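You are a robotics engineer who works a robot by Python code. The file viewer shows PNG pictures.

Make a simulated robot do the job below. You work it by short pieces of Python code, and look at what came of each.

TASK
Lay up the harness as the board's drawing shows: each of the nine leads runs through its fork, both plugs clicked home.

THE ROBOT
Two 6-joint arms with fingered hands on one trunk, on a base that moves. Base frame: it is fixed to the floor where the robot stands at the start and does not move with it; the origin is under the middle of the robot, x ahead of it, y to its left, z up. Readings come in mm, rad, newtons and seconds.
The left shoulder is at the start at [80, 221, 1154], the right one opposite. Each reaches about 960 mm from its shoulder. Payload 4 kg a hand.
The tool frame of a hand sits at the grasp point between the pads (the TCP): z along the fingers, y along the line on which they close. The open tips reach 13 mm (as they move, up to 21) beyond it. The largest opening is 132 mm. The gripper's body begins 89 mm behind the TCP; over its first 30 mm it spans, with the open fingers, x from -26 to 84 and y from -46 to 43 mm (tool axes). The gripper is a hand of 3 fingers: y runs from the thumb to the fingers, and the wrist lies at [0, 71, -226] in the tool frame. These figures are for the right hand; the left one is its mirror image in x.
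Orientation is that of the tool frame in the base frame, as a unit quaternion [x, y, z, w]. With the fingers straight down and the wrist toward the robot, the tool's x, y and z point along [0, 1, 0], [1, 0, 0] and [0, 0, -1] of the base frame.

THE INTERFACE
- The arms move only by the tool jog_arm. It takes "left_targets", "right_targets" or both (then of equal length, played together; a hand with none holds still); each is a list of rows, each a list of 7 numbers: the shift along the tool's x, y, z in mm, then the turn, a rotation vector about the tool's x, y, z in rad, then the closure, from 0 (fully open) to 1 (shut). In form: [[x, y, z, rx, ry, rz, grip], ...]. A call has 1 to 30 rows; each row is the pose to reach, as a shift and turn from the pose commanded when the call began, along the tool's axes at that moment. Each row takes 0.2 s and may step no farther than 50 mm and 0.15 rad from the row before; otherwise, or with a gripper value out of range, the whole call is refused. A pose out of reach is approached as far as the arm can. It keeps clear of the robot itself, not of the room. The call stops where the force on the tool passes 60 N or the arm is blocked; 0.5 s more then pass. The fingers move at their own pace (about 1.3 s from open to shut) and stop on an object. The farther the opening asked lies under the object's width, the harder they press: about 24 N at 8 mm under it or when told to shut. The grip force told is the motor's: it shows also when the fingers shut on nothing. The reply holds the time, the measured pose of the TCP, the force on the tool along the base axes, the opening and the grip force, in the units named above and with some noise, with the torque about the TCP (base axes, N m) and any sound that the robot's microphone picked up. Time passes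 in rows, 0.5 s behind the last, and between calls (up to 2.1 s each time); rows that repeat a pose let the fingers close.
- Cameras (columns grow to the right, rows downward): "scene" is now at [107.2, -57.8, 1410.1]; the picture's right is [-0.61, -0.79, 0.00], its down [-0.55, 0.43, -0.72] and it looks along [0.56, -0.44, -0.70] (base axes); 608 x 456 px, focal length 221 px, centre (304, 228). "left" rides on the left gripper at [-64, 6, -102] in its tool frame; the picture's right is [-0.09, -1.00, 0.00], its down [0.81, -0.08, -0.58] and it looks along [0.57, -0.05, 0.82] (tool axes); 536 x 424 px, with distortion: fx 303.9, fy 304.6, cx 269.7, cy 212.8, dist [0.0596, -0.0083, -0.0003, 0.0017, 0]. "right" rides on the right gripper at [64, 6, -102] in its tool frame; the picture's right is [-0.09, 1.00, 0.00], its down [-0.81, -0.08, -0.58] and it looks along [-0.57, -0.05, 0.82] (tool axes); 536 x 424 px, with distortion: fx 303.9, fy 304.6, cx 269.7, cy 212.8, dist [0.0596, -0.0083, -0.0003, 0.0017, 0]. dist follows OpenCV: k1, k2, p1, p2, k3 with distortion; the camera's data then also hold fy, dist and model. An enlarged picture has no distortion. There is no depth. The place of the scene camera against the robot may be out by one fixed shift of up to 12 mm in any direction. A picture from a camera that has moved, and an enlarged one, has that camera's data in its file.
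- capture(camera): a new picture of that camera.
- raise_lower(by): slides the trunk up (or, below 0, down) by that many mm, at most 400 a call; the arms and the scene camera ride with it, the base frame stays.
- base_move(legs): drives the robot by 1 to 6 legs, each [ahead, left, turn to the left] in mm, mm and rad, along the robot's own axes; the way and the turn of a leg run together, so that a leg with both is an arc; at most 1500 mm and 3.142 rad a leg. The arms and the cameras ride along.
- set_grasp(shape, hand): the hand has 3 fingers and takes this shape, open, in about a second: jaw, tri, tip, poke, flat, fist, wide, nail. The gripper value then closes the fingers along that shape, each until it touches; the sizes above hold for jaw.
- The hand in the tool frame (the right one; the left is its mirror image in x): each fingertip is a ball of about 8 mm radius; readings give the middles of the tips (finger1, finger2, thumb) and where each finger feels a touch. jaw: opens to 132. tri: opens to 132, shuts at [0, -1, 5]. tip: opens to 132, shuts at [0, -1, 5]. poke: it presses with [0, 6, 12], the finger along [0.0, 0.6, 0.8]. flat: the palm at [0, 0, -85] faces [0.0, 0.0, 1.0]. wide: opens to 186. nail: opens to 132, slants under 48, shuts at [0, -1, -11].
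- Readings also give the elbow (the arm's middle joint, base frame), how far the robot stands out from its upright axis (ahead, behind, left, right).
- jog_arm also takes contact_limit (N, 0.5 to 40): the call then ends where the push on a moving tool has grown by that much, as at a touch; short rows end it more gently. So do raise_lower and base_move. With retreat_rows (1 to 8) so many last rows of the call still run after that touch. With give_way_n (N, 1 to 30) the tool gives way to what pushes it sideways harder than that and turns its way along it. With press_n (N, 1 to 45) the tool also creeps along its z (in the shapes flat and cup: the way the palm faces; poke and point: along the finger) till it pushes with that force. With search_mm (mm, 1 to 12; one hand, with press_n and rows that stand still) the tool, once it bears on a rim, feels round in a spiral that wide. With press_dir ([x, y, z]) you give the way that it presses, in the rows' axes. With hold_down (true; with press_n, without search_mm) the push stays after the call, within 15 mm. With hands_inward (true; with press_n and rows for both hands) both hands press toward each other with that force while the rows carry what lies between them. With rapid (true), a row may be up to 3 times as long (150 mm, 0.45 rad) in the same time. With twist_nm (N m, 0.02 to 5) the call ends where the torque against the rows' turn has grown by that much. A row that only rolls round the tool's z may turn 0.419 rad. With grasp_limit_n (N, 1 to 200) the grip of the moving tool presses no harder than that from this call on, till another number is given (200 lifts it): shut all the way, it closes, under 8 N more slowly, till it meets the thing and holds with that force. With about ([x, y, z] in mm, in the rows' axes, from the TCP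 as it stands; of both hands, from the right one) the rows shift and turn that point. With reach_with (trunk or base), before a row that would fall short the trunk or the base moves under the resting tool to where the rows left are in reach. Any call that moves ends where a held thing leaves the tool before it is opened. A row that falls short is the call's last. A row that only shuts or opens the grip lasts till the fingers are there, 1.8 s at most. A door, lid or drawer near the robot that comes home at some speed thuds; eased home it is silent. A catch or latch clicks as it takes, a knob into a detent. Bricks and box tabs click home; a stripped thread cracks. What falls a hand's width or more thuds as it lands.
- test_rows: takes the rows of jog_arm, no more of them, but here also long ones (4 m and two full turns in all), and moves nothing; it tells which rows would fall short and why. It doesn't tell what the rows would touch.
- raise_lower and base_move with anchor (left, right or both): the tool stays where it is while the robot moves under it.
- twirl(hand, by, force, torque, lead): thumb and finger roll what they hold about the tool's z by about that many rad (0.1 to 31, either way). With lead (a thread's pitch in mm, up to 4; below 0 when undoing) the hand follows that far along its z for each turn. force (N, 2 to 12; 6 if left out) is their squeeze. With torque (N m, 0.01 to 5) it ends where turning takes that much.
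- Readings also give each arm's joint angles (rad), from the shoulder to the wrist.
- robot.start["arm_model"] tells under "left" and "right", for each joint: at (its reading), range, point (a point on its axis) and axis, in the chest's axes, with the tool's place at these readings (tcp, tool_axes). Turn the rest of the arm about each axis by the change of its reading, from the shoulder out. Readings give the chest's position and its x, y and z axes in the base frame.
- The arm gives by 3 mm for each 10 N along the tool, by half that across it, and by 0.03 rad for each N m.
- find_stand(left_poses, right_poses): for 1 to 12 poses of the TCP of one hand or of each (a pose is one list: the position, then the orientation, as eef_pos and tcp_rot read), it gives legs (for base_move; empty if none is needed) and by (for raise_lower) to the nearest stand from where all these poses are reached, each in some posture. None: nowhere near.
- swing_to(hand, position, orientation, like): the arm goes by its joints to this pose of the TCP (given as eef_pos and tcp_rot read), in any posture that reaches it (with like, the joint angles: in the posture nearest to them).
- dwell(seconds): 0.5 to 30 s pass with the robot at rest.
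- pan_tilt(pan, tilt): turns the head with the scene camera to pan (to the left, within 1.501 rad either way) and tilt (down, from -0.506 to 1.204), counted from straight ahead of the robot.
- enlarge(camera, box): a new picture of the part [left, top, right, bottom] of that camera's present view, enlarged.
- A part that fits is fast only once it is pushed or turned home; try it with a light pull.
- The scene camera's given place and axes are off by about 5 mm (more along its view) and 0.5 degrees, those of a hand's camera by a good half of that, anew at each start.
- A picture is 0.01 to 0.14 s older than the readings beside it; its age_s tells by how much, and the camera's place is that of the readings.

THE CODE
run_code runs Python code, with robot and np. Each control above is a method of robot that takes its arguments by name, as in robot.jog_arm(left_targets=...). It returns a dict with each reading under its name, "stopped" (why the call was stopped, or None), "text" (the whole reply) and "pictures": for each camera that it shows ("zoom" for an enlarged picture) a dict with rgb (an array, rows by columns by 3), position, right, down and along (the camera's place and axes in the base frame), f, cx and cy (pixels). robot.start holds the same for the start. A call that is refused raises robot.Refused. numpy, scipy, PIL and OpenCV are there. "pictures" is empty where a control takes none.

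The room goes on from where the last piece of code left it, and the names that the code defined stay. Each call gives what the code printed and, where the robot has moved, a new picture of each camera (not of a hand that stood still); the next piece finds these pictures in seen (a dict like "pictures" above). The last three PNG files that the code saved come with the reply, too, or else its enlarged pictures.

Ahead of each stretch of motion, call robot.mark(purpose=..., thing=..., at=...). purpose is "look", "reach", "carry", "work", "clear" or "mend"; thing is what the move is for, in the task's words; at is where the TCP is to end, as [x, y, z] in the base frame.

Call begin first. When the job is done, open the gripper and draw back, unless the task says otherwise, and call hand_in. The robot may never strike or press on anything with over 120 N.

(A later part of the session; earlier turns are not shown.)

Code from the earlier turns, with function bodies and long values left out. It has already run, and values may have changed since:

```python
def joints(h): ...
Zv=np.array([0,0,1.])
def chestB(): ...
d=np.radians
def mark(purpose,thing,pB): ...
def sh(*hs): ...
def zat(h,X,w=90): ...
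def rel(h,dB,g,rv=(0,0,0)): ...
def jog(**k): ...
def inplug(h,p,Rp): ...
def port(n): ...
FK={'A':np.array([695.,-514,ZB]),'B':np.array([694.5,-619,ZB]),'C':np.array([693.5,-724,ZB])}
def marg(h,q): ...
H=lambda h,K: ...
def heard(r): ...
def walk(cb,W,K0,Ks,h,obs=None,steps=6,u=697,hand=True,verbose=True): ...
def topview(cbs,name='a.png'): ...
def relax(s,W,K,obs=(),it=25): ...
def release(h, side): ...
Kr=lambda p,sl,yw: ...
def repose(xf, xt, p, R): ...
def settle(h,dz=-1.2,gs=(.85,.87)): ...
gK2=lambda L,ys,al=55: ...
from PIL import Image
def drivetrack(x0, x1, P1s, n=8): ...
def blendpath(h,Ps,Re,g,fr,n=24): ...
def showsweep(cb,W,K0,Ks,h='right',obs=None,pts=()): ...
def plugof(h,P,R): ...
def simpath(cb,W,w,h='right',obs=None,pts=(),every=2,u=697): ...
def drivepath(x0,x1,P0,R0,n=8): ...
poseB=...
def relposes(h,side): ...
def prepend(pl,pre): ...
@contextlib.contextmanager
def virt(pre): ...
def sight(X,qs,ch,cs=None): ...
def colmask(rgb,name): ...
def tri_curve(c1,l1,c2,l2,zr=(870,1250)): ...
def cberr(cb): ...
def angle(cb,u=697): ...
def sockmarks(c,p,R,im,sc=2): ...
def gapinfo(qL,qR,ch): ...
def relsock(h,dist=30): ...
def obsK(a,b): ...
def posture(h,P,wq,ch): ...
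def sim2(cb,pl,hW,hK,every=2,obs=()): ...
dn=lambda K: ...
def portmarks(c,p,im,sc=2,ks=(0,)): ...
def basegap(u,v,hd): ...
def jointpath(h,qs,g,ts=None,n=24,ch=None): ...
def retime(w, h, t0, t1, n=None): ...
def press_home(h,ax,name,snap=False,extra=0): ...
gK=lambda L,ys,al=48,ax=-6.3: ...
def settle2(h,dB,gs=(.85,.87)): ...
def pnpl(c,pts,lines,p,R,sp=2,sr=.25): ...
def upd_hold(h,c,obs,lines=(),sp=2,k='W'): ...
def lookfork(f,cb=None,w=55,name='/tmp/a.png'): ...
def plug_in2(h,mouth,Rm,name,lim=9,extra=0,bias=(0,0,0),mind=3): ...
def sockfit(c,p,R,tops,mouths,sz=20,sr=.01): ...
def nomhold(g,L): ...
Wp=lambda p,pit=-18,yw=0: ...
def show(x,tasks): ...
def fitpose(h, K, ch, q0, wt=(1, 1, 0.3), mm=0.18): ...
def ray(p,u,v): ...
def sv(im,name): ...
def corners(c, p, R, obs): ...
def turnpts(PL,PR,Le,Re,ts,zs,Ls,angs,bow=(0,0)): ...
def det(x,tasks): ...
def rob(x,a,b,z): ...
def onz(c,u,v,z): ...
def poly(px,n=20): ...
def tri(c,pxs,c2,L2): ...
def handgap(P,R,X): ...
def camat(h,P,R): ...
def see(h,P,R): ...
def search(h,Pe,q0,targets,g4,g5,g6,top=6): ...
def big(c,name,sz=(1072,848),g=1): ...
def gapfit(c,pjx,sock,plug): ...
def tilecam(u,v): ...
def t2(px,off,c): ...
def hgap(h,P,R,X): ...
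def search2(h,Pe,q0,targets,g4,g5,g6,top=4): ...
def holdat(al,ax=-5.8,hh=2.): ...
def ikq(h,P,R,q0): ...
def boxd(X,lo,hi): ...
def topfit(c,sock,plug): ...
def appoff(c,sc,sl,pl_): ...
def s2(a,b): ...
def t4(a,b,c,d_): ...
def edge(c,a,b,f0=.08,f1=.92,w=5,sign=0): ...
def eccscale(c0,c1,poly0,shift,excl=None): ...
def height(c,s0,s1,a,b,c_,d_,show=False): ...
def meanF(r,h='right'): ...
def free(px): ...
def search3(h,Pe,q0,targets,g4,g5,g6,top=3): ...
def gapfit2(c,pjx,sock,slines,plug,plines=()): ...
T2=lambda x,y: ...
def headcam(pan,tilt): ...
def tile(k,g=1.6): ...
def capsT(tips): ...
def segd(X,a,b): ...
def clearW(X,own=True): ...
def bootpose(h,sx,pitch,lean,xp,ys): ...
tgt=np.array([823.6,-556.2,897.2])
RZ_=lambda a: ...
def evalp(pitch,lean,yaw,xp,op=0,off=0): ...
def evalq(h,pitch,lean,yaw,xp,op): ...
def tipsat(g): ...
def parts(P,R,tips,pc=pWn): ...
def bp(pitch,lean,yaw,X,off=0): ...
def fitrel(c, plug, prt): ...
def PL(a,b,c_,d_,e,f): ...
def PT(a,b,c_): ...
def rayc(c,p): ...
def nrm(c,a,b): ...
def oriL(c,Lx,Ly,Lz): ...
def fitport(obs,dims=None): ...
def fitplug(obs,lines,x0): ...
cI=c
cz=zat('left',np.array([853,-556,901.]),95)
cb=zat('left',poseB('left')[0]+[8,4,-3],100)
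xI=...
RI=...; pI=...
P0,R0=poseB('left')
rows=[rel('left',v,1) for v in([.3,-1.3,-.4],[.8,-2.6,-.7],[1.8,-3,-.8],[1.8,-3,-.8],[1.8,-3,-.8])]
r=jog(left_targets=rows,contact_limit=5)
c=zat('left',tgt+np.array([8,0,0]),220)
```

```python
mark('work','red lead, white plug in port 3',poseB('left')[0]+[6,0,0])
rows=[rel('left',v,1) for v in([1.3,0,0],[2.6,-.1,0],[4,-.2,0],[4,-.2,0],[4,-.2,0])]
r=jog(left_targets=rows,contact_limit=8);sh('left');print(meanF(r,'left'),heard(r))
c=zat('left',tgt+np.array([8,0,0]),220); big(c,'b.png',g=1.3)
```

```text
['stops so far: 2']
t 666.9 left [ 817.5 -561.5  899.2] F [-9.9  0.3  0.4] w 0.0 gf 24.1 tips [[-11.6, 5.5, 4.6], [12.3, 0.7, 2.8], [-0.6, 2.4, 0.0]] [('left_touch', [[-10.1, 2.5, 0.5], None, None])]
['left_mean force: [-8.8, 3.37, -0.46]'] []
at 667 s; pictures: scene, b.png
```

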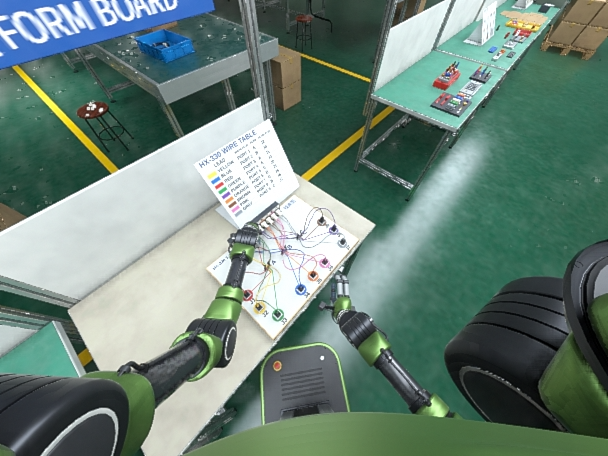

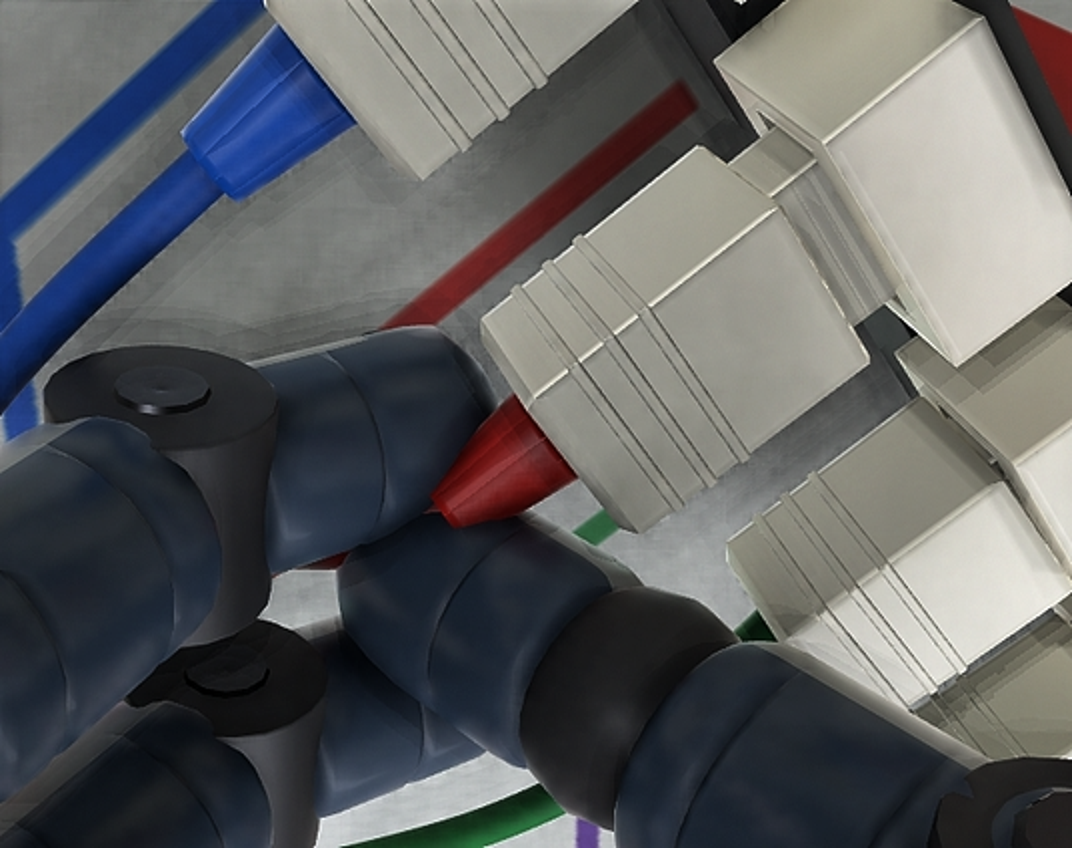

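```python
cJ=c
print('red',oriL(cJ,[((776,208),(532,396)),((869,364),(654,521)),((698,146),(480,318))],[((776,208),(869,364)),((643,309),(747,461)),((571,366),(683,507))],[((776,208),(698,146)),((643,309),(577,237)),((571,366),(514,286))]))
pJ,RJ_=fitplug([(cJ,(11,7.25,7.75),(776,208)),(cJ,(11,-7.25,7.75),(869,364)),(cJ,(11,7.25,-7.75),(698,146)),(cJ,(-9.6,7.25,-7.75),(480,318)),(cJ,(-9.6,7.25,7.75),(532,396)),(cJ,(-9.6,-7.25,7.75),(652,523))],[],[840,-557,899])
inplug('left',pJ,RJ_)
```

```text
red (array([ 0.3,  1.4, -1.7]), np.float64(1.09))
rms 0.33 [ 842.46 -555.83  899.77] [-0.9  1.6 -1.2]
left tips [[-20.1, 5.6, -6.4], [-33.0, -15.1, -4.8], [-26.1, -4.1, -1.8]] touch [[-19.7, 3.0, -1.9], None, None]
at 667 s; pictures: none, as the robot has not moved
```

```python
rows=[rel('left',v,1) for v in([1.6,-.2,0],[3.2,-.4,0],[4.8,-.5,0],[6,-.5,0],[6,-.5,0],[6,-.5,0])]
r=jog(left_targets=rows,contact_limit=12);sh('left');print(meanF(r,'left'),heard(r))
c=zat('left',tgt+np.array([8,0,0]),220); big(c,'b.png',g=1.3)
```

```text
['heard: snap', 'stops so far: 2']
t 668.3 left [ 822.  -561.4  899.2] F [-11.4  -0.5  -0.6] w 0.0 gf 23.3 tips [[-11.6, 5.5, 4.6], [12.3, 0.7, 2.8], [-0.6, 2.4, 0.0]] [('left_touch', [[-10.0, 3.1, 0.0], None, None])]
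['left_mean force: [-10.24, 2.59, -1.06]'] ['heard: snap']
at 668 s; pictures: scene, left, b.png
```

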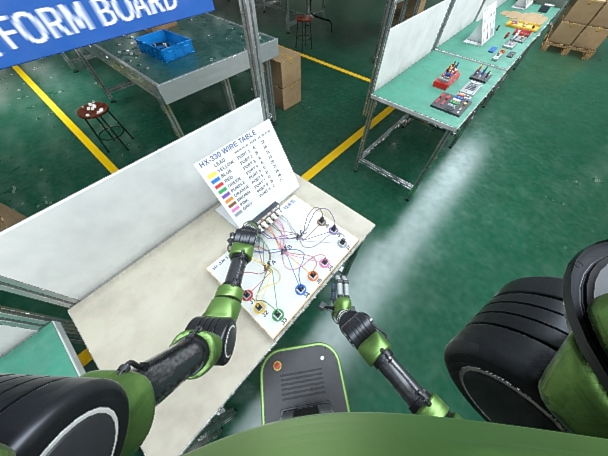

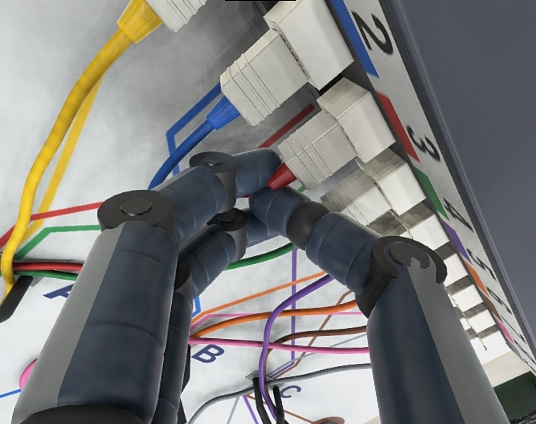

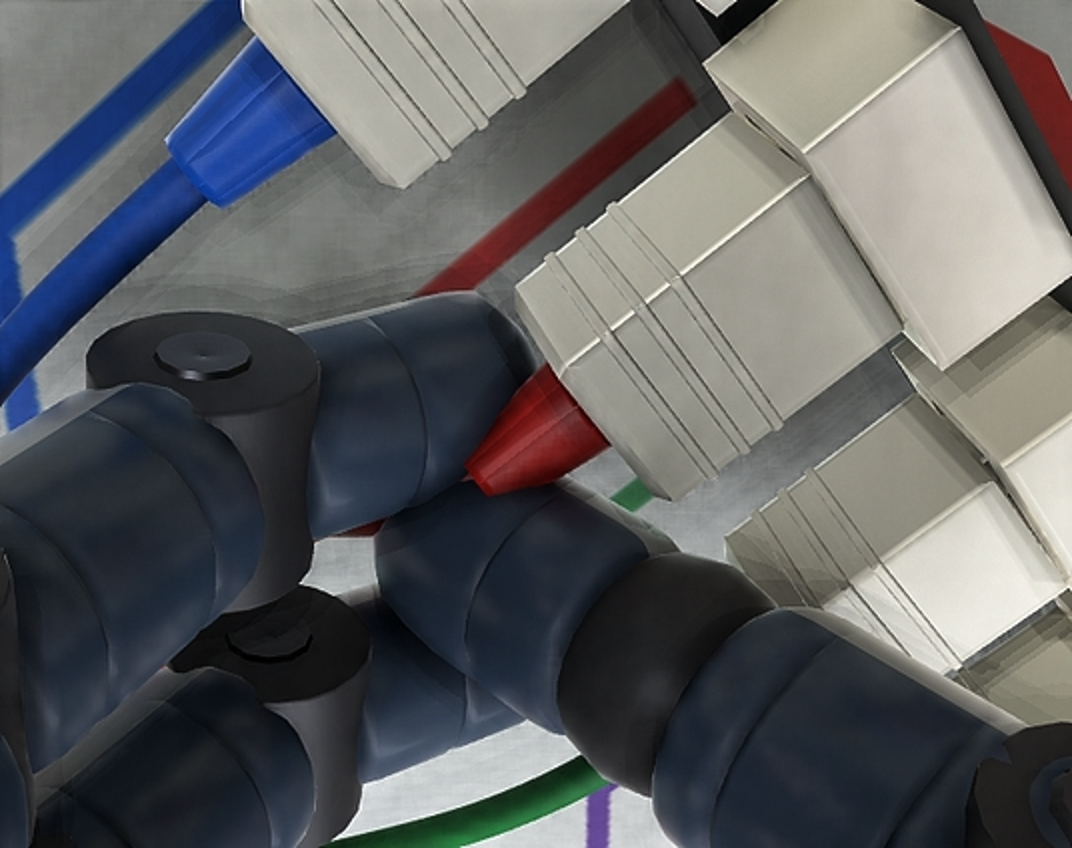

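```python
cK=c
rows=[rel('left',v,1) for v in([1.2,0,0],[2.2,0,0],[2.2,0,0],[2.2,0,0])]
r=jog(left_targets=rows,contact_limit=9);sh('left');print(meanF(r,'left'),heard(r))
rows=[rel('left',v,1) for v in([-2.5,0,0],[-5,.1,0],[-7,.2,0],[-8.5,.3,0],[-8.5,.3,0],[-8.5,.3,0])]
r=jog(left_targets=rows);sh('left');print(meanF(r,'left'),heard(r))
c=zat('left',tgt+np.array([8,0,0]),220); big(c,'b.png',g=1.3)
```

```text
['stops so far: 2']
t 669.3 left [ 823.  -562.5  897.9] F [-13.8  -2.1  -1.4] w 0.0 gf 23.7 tips [[-11.6, 5.5, 4.6], [12.3, 0.7, 2.8], [-1.0, 3.8, -0.5]] [('left_touch', [[-9.8, 5.1, 0.1], None, [1.1, 3.1, -1.1]])]
['left_mean force: [-14.02, 2.46, -1.43]'] []
['stops so far: 2']
t 670.6 left [ 820.9 -561.4  898.9] F [-0.1 -0.9 -1.4] w 0.0 gf 24.1 tips [[-11.6, 5.5, 4.6], [12.1, 0.1, 3.4], [0.6, 2.8, 1.1]] [('left_touch', [[-9.8, 3.2, -0.3], None, None])]
['left_mean force: [-0.53, -0.34, -2.4]'] []
at 671 s; pictures: scene, b.png
```

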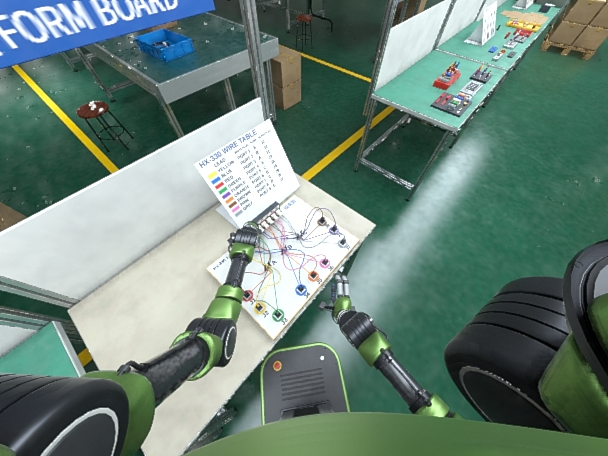

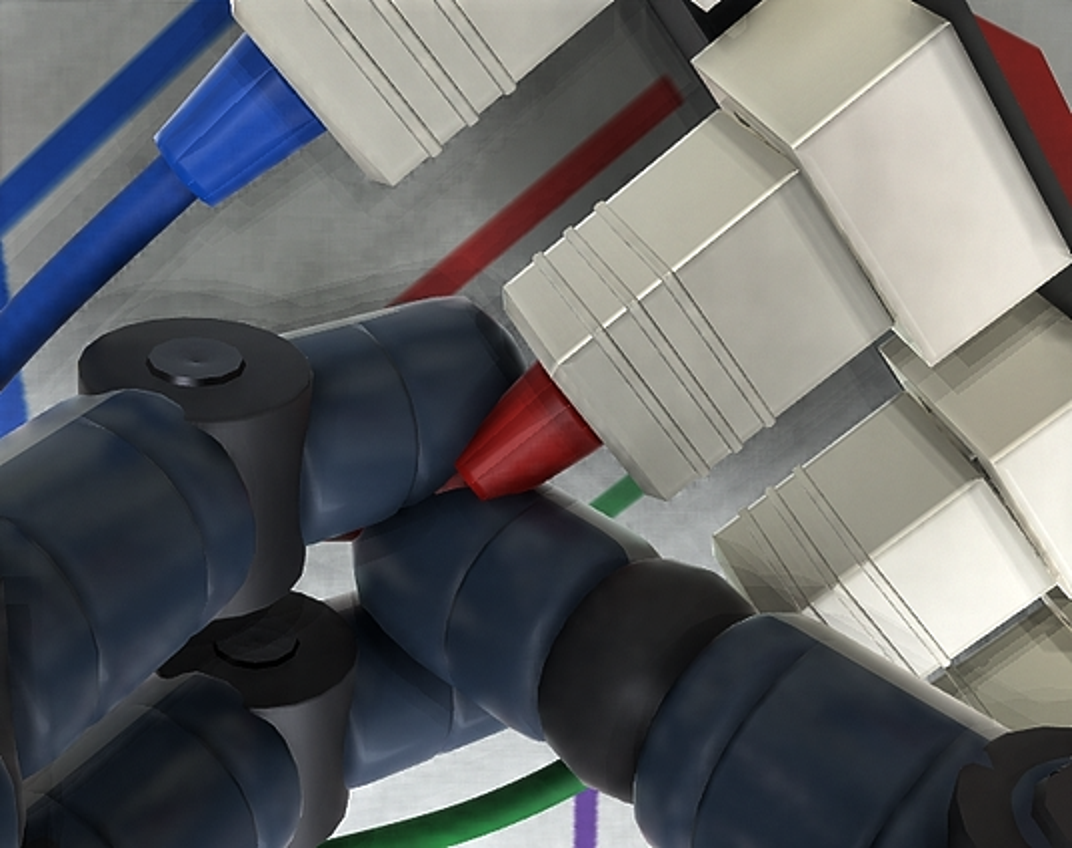

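```python
cL=c
print('red',oriL(cL,[((797,171),(556,366)),((893,327),(682,488)),((720,110),(502,290))],[((797,171),(893,327)),((672,274),(774,425)),((603,331),(709,473))],[((797,171),(720,110)),((672,274),(598,204)),((603,331),(536,255))]))
print('port',oriL(cL,[((793,147),(947,24)),((932,367),(1072,262)),((693,61),(768,0))],[((793,147),(932,367))],[((793,147),(693,61))]))
cz=zat('left',np.array([852,-560,901.]),120); big(cz,'a.png',g=1.6)
```

```text
red (array([ 3.1,  3.5, -1.8]), np.float64(1.16))
port (array([ 1. ,  0.1, -0.4]), np.float64(0.54))
at 671 s; pictures: a.png
```

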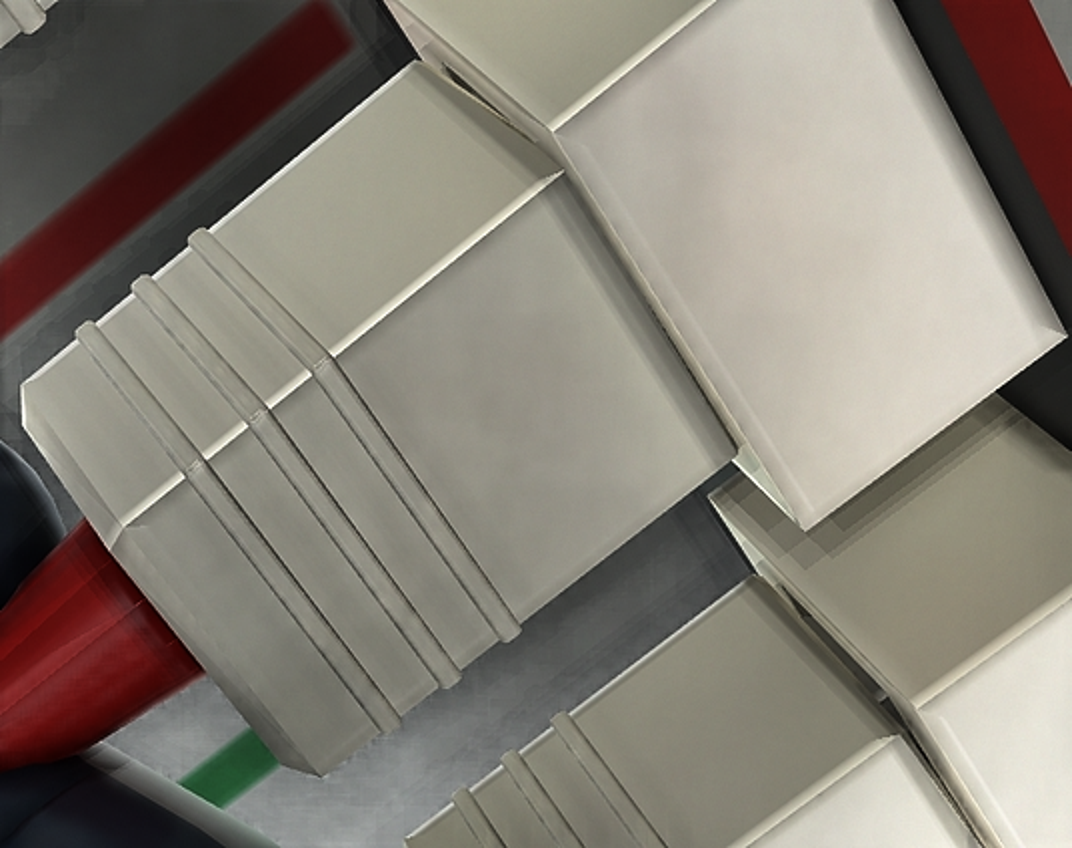

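```python
rows=[rel('left',v,1) for v in([-.8,-.2,-1.3],[-2,-.3,-2.3],[-3.2,-.3,-2.5],[-3.2,-.3,-2.5],[-3.2,-.3,-2.5],[-3.2,-.3,-2.5])]
r=jog(left_targets=rows);sh('left');print(meanF(r,'left'),heard(r))
cz=zat('left',np.array([852,-560,901.]),120); big(cz,'a.png',g=1.6)
c=zat('left',tgt+np.array([8,0,0]),220); big(c,'b.png',g=1.3)
```

```text
['stops so far: 2']
t 671.9 left [ 818.8 -562.1  897.5] F [6.4 0.6 0.7] w 0.0 gf 23.6 tips [[-11.8, 5.2, 5.5], [12.1, 0.1, 3.4], [0.6, 2.8, 1.1]] [('left_touch', [[-10.5, 2.7, -1.2], None, None])]
['left_mean force: [5.05, -1.11, -0.45]'] []
at 672 s; pictures: scene, a.png, b.png
```

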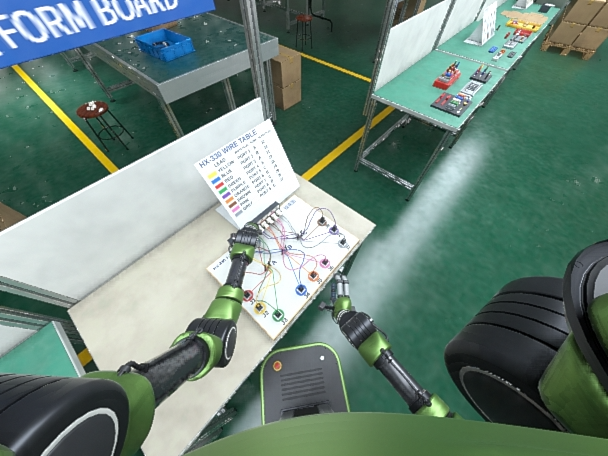

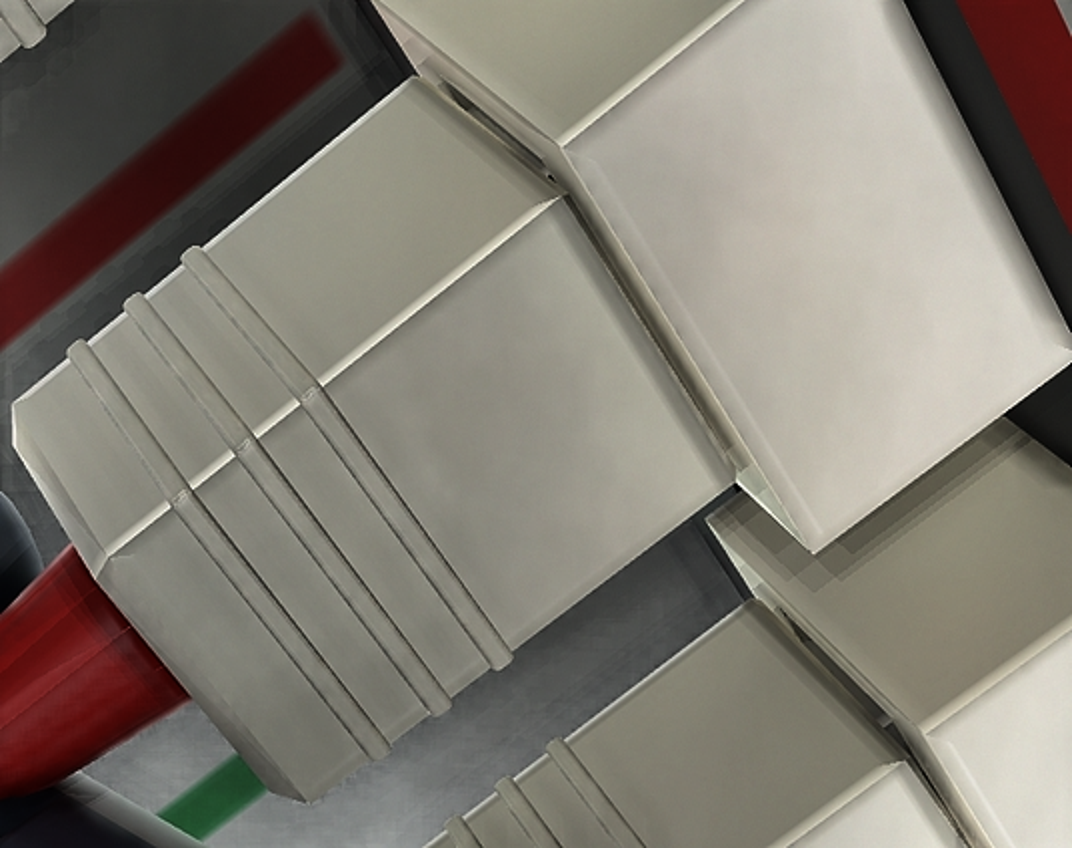

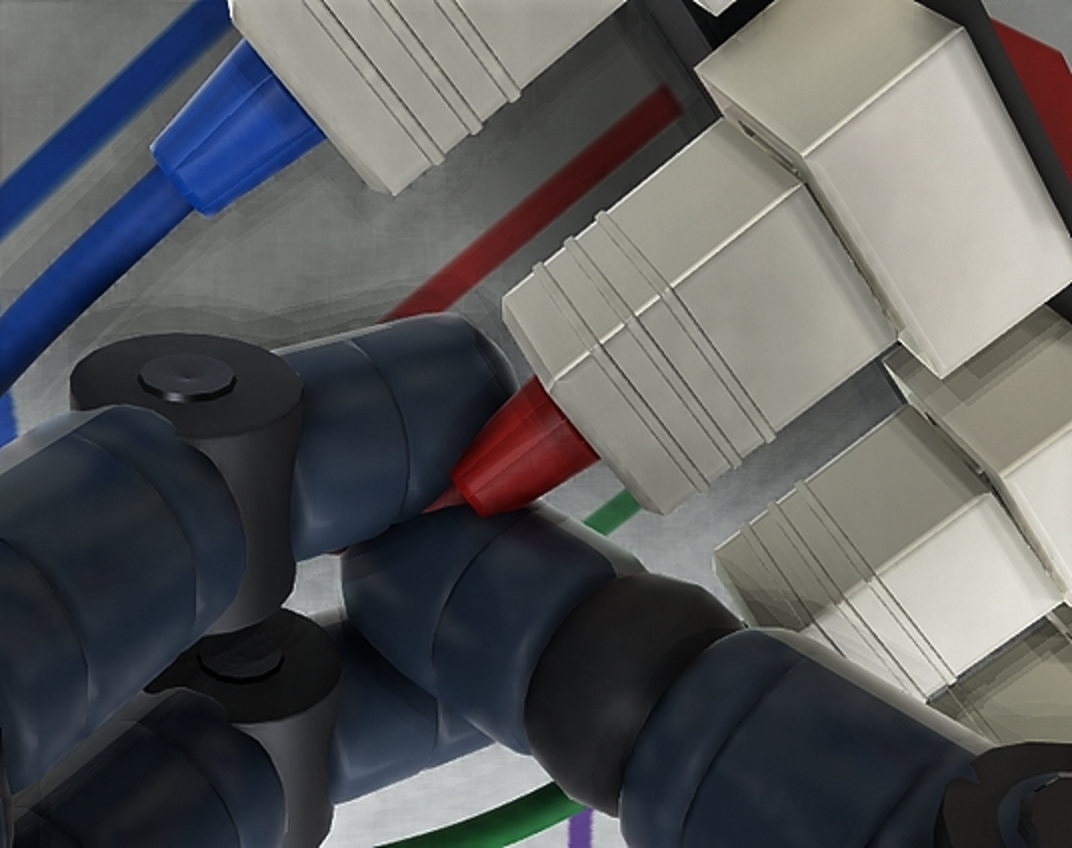

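```python
mark('clear','red lead, white plug in port 3',poseB('left')[0]+[-8,5,34])
rows=[rel('left',[3,0,0],1),rel('left',[3,.3,.2],1),rel('left',[2,1.2,1],.97),rel('left',[0,2.5,3.5],.955),rel('left',[-2,3.5,8],.95),rel('left',[-4,4,13],.94),rel('left',[-6,4.5,18],.92),rel('left',[-7,5,23],.9),rel('left',[-8,5,28],.88),rel('left',[-8,5,33],.86)]
r=jog(left_targets=rows,contact_limit=9);sh('left');print(heard(r))
cz=zat('left',np.array([848,-560,901.]),130); big(cz,'a.png',g=1.5)
c3=robot.capture(camera='left')['pictures']['left']; big(c3,'c.png')
```

```text
['stops so far: 2']
t 674.5 left [ 809.5 -556.8  930. ] F [ 0.3 -0.6 -0.9] w 17.9 gf 0.0 tips [[-11.5, 17.0, 4.9], [11.8, 16.2, 5.4], [0.4, -19.1, 3.5]] []
[]
at 674 s; pictures: scene, left, a.png, c.png
```

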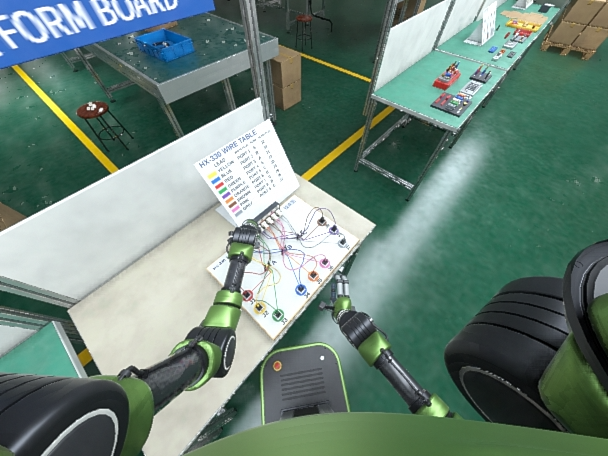

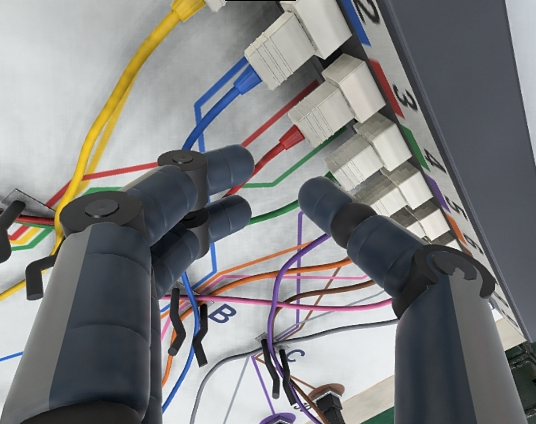

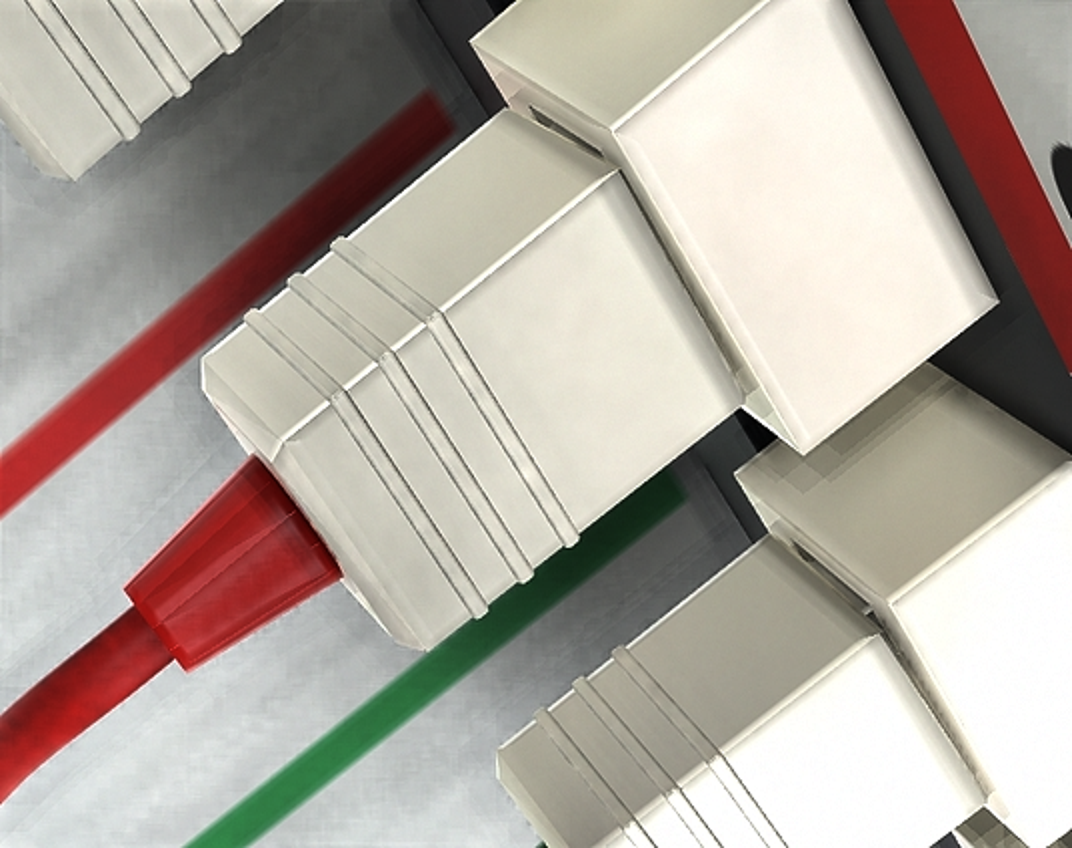

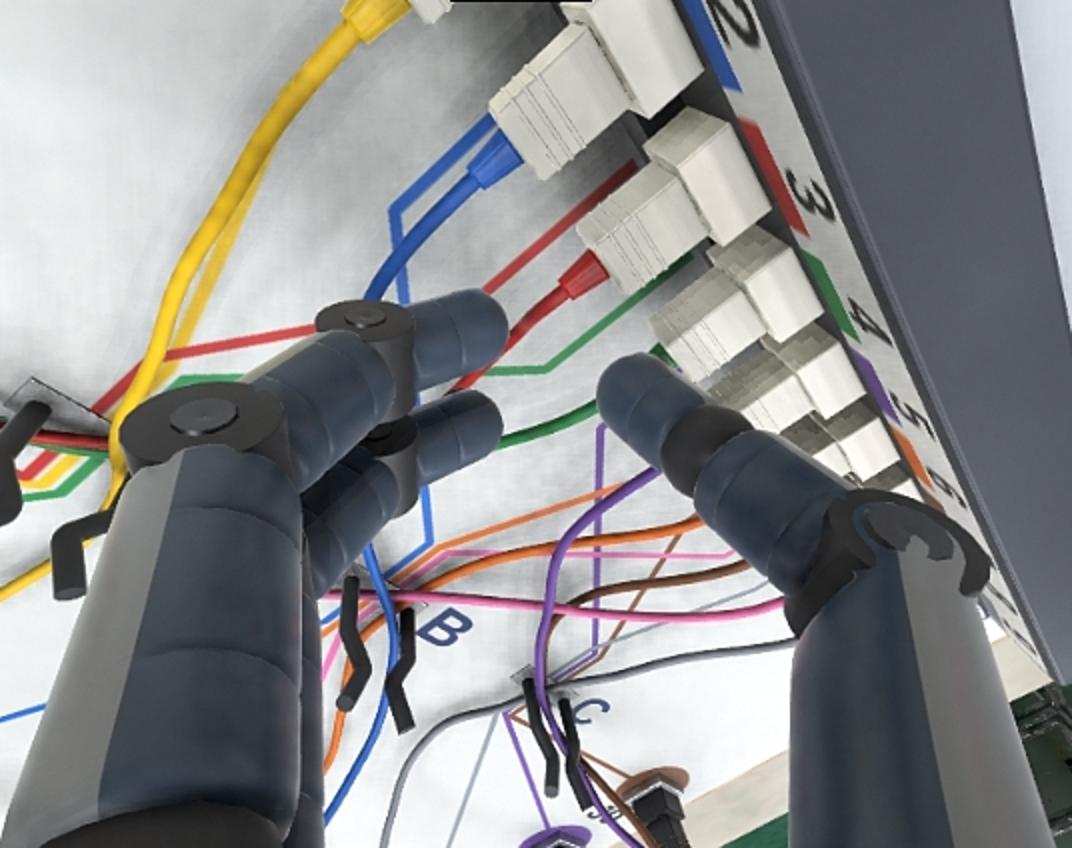

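```python
sh('left')
print('red',oriL(cz,[((619,168),(283,440)),((742,404),(452,631)),((506,109),(202,356))],[((619,168),(742,404)),((438,315),(574,543)),((338,396),(483,615))],[((619,168),(506,109)),((438,315),(337,240)),((338,396),(249,312))]))
print('port',oriL(cz,[((613,130),(775,0)),((805,454),(997,302)),((470,40),(518,0))],[((613,130),(805,454))],[((613,130),(470,40))]))
a=zat('left',port(2)+np.array([-10,0,0]),130); big(a,'a.png',g=1.5)
b=zat('left',port(5)+np.array([-8,8,0]),130); big(b,'b.png',g=1.8)
ims=[]
for f in 'ABC':
    z=zat('left',FK[f]+np.array([0,0,28]),100); ims.append(np.array(Image.fromarray(z['rgb']).resize((536,424))))
Image.fromarray(np.hstack(ims)).save('c.png')
```

```text
t 674.5 left [ 809.5 -556.8  930. ] F [ 0.3 -0.6 -0.9] w 17.9 gf 0.0 tips [[-11.5, 17.0, 4.9], [11.8, 16.2, 5.4], [0.4, -19.1, 3.5]] []
red (array([ 1.6,  2.7, -2.4]), np.float64(0.67))
port (array([-0.4, -0.4, -0.5]), np.float64(0.88))
at 674 s; pictures: a.png, b.png, c.png
```

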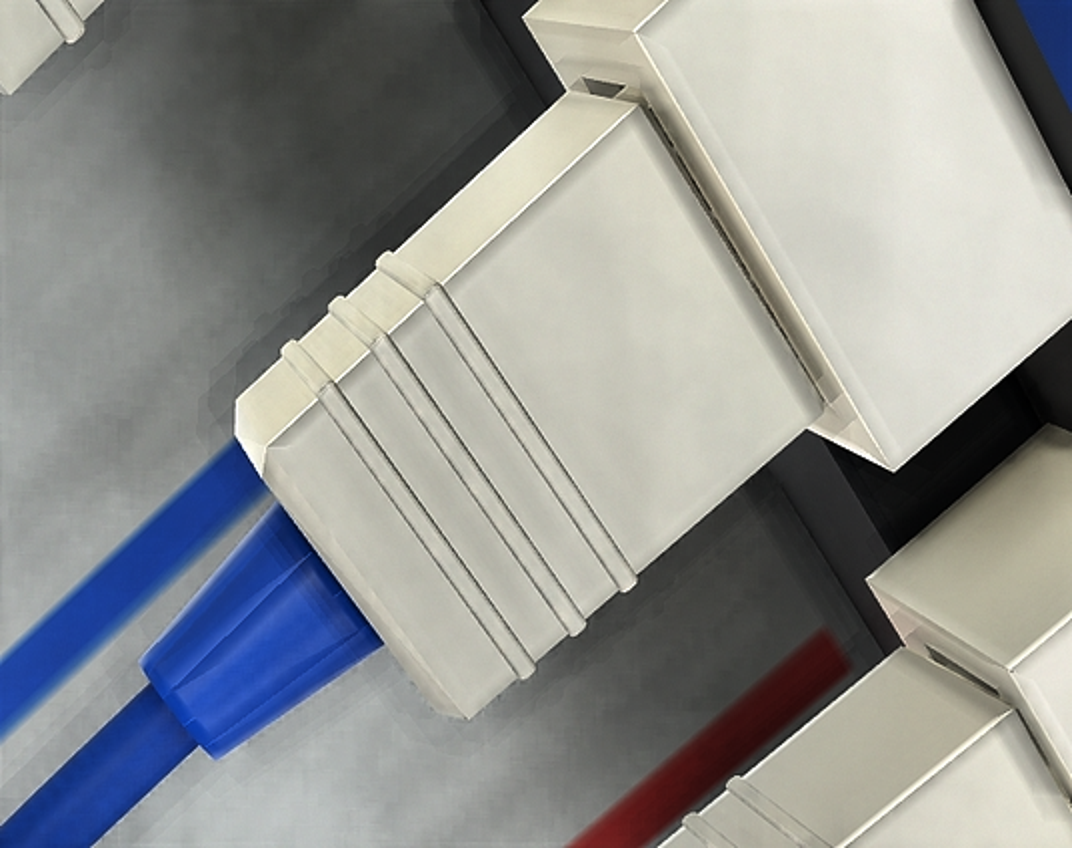

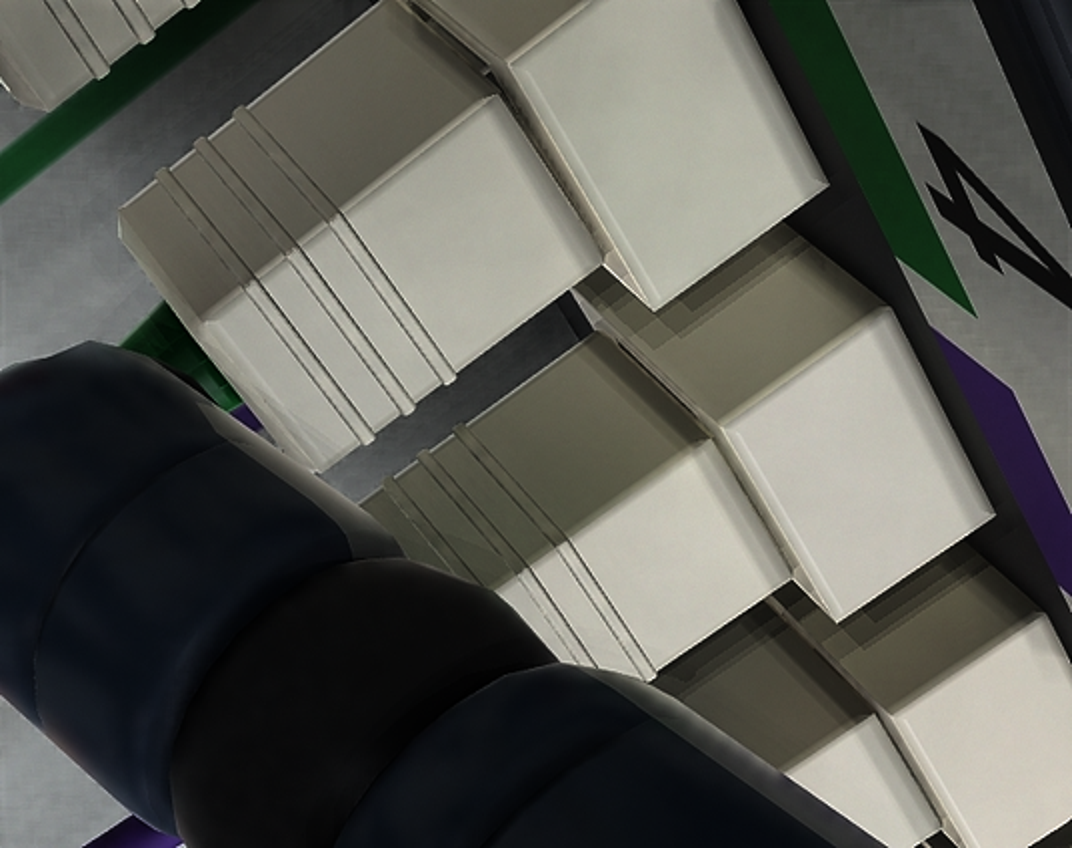

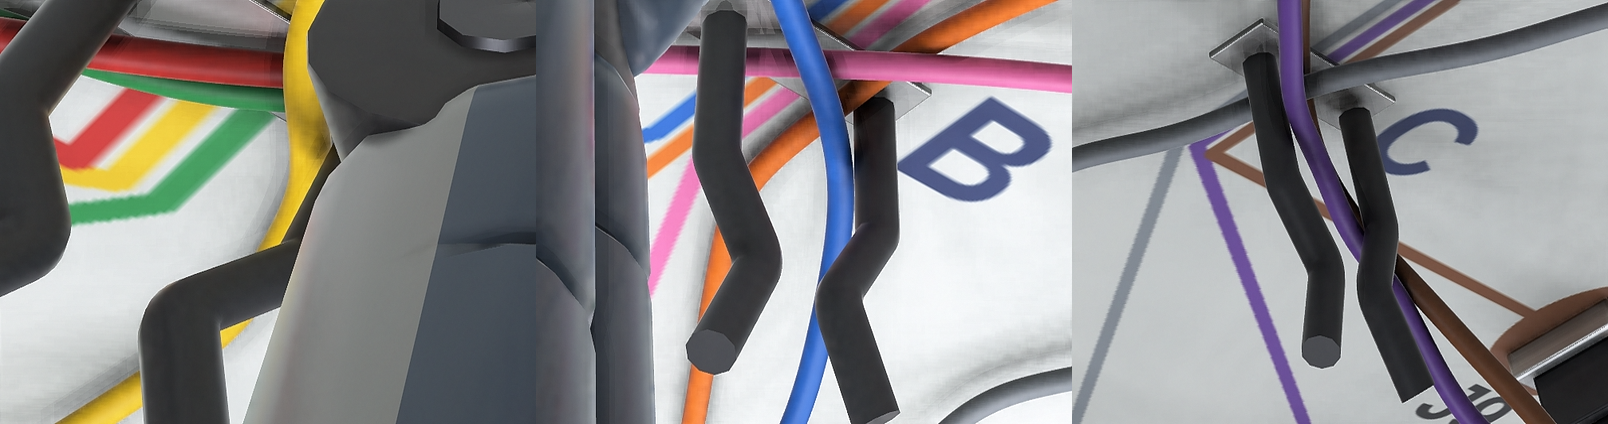

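```python
print('red after snap, 11 N push',oriL(cK,[((808,175),(565,369)),((903,331),(688,489)),((732,112),(514,288))],[((808,175),(903,331)),((682,277),(781,428)),((613,335),(715,476))],[((808,175),(732,112)),((682,277),(611,204)),((613,335),(548,254))]))
print('red 5 N pull',oriL(c,[((802,183),(553,382)),((898,340),(678,503)),((724,119),(502,301))],[((802,183),(898,340)),((673,288),(773,441)),((603,346),(706,488))],[((802,183),(724,119)),((673,288),(599,214)),((603,346),(536,265))]))
print('blue',oriL(a,[((637,104),(268,448)),((826,412),(480,708)),((570,91),(236,399))],[((637,104),(826,412)),((436,288),(632,588)),((325,388),(532,678))],[((637,104),(570,91))]))
print('port2',oriL(a,[((635,35),(672,0)),((893,471),(1072,319))],[((635,35),(893,471))],[((635,35),(522,18))]))
print('green',oriL(b,[((497,96),(208,320)),((604,264),(335,460)),((400,0),(118,209))],[((497,96),(604,264)),((336,215),(452,382)),((250,283),(370,443))],[((497,96),(400,0)),((336,215),(238,108)),((250,283),(160,170))]))
# gaps: top front edge of the plug to the port's face, from the rays
def gapW(cc,n,plug_pts,port_pts):
    def hit(px,z): v=rayc(cc,px);return cc['position']+v*(z-cc['position'][2])/v[2]
    A=np.mean([hit(p,900.3+7.6) for p in plug_pts],0);B=np.mean([hit(p,900.3+10.4) for p in port_pts],0);print(n,(B-A).round(2))
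gapW(a,'blue',[(637,104),(826,412)],[(635,35),(893,471)])
gapW(cz,'red',[(619,168),(742,404)],[(613,130),(805,454)])
gapW(b,'green',[(497,96),(604,264)],[(508,64),(656,311)])
gapW(b,'purple',[(710,438),(793,578)],[(722,428),(838,623)])
```

```text
red after snap, 11 N push (array([ 3.4,  2.8, -2.2]), np.float64(1.27))
red 5 N pull (array([ 3.4,  2.3, -1.8]), np.float64(1.44))
blue (array([-1. , -0.7, -0.5]), np.float64(0.81))
port2 (array([-0.2, -0.7, -0.2]), np.float64(0.36))
green (array([ 2.5, -1.1,  0.7]), np.float64(1.29))
blue [ 0.72 -0.3   2.8 ]
red [ 0.5  -0.05  2.8 ]
green [0.75 0.16 2.8 ]
purple [ 0.43 -0.07  2.8 ]
at 674 s; pictures: none, as the robot has not moved
```

```python
def pairpose(a,pitch,lean=0):
    # f1 and thumb 32 mm apart across the row; a: skew of their line (f1 further back)
    L=np.array([-np.sin(d(a)),np.cos(d(a)),0]);dist=32/np.cos(d(a));dy=np.sqrt(dist**2-12**2-1.3**2)
    g=(dy-.5)/2;f=np.array([-11.8,g,4.9]);t=np.array([.2,-g-.5,3.6]);l_=(f-t)/np.linalg.norm(f-t)
    zt=np.array([0,0,1.]);zt=zt-(zt@l_)*l_;zt/=np.linalg.norm(zt);A=np.c_[l_,zt,np.cross(l_,zt)]
    Fw=np.array([L[1],-L[0],0]);Z=Fw*np.sin(d(pitch))-Zv*np.cos(d(pitch))
    R=np.c_[L,Z,np.cross(L,Z)]@A.T
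    return R,t,f,.88+(16.2-g)/68.
ch=chestB();print(ch[0],joints('left'))
for a_,pt in[(0,10),(0,20),(10,0),(10,10),(20,0),(20,10),(25,5)]:
    R,t,f,g=pairpose(a_,pt);o=[];q=joints('left')
    for n in(4,2,6,8,9):
        X=np.array([844.8-29,-555.7-32*(n-3),904]);q,e=ikq('left',X-R@t,R,q);o.append((n,round(float(e),3),round(float(marg('left',q)),2),round(float(q[-1]),2)))
    print(a_,pt,'g %.3f'%g,'f1',(R@(f-t)).round(1),'f2',(R@(f*[-1,1,1]-t)).round(1),o)
cs_=zat('scene',np.array([800,-640,895.]),100); big(cs_,'a.png',(1216,912))
```

```text
[ 250.847 -253.596 1564.3  ] [-0.206  0.168  1.328 -0.22  -0.616 -2.88 ]
0 10 g 0.904 f1 [-0. 32.  0.] f2 [-21.5  23.2  -4.2] [(4, 0.524, 0.0, -3.0), (2, 0.654, 0.0, -3.0), (6, 0.402, 0.0, -3.0), (8, 0.367, -0.42, -3.0), (9, 0.311, -0.42, -3.0)]
0 20 g 0.904 f1 [ 0. 32.  0.] f2 [-20.4  23.2  -7.8] [(4, 0.349, 0.0, -3.0), (2, 0.524, 0.0, -3.0), (6, 0.156, 0.0, -3.0), (8, 0.026, -0.31, -2.51), (9, 0.136, -0.42, -2.51)]
10 0 g 0.900 f1 [-5.6 32.   0. ] f2 [-25.7  19.6  -0.3] [(4, 0.347, 0.0, -3.0), (2, 0.462, 0.0, -3.0), (6, 0.245, 0.0, -3.0), (8, 0.167, -0.42, -3.0), (9, 0.195, -0.42, -3.0)]
10 10 g 0.900 f1 [-5.6 32.  -0. ] f2 [-25.3  19.7  -4.2] [(4, 0.19, 0.0, -3.0), (2, 0.336, 0.0, -3.0), (6, 0.029, 0.0, -3.0), (8, 0.091, -0.42, -2.73), (9, 0.176, -0.42, -2.82)]
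20 0 g 0.888 f1 [-11.6  32.   -0. ] f2 [-29.6  16.6  -0.3] [(4, 0.074, 0.0, -3.0), (2, 0.204, 0.0, -3.0), (6, 0.0, 0.06, -2.94), (8, 0.099, -0.42, -2.77), (9, 0.177, -0.42, -2.78)]
20 10 g 0.888 f1 [-11.6  32.   -0. ] f2 [-29.2  16.8  -4.1] [(4, 0.0, 0.1, -2.9), (2, 0.046, 0.0, -3.0), (6, 0.0, 0.25, -2.72), (8, 0.121, -0.42, -2.42), (9, 0.212, -0.42, -2.52)]
25 5 g 0.878 f1 [-14.9  32.    0. ] f2 [-31.5  15.4  -2.2] [(4, 0.0, 0.13, -2.87), (2, 0.003, 0.0, -3.0), (6, 0.0, 0.24, -2.7), (8, 0.119, -0.42, -2.45), (9, 0.205, -0.42, -2.52)]
at 674 s; pictures: a.png
```

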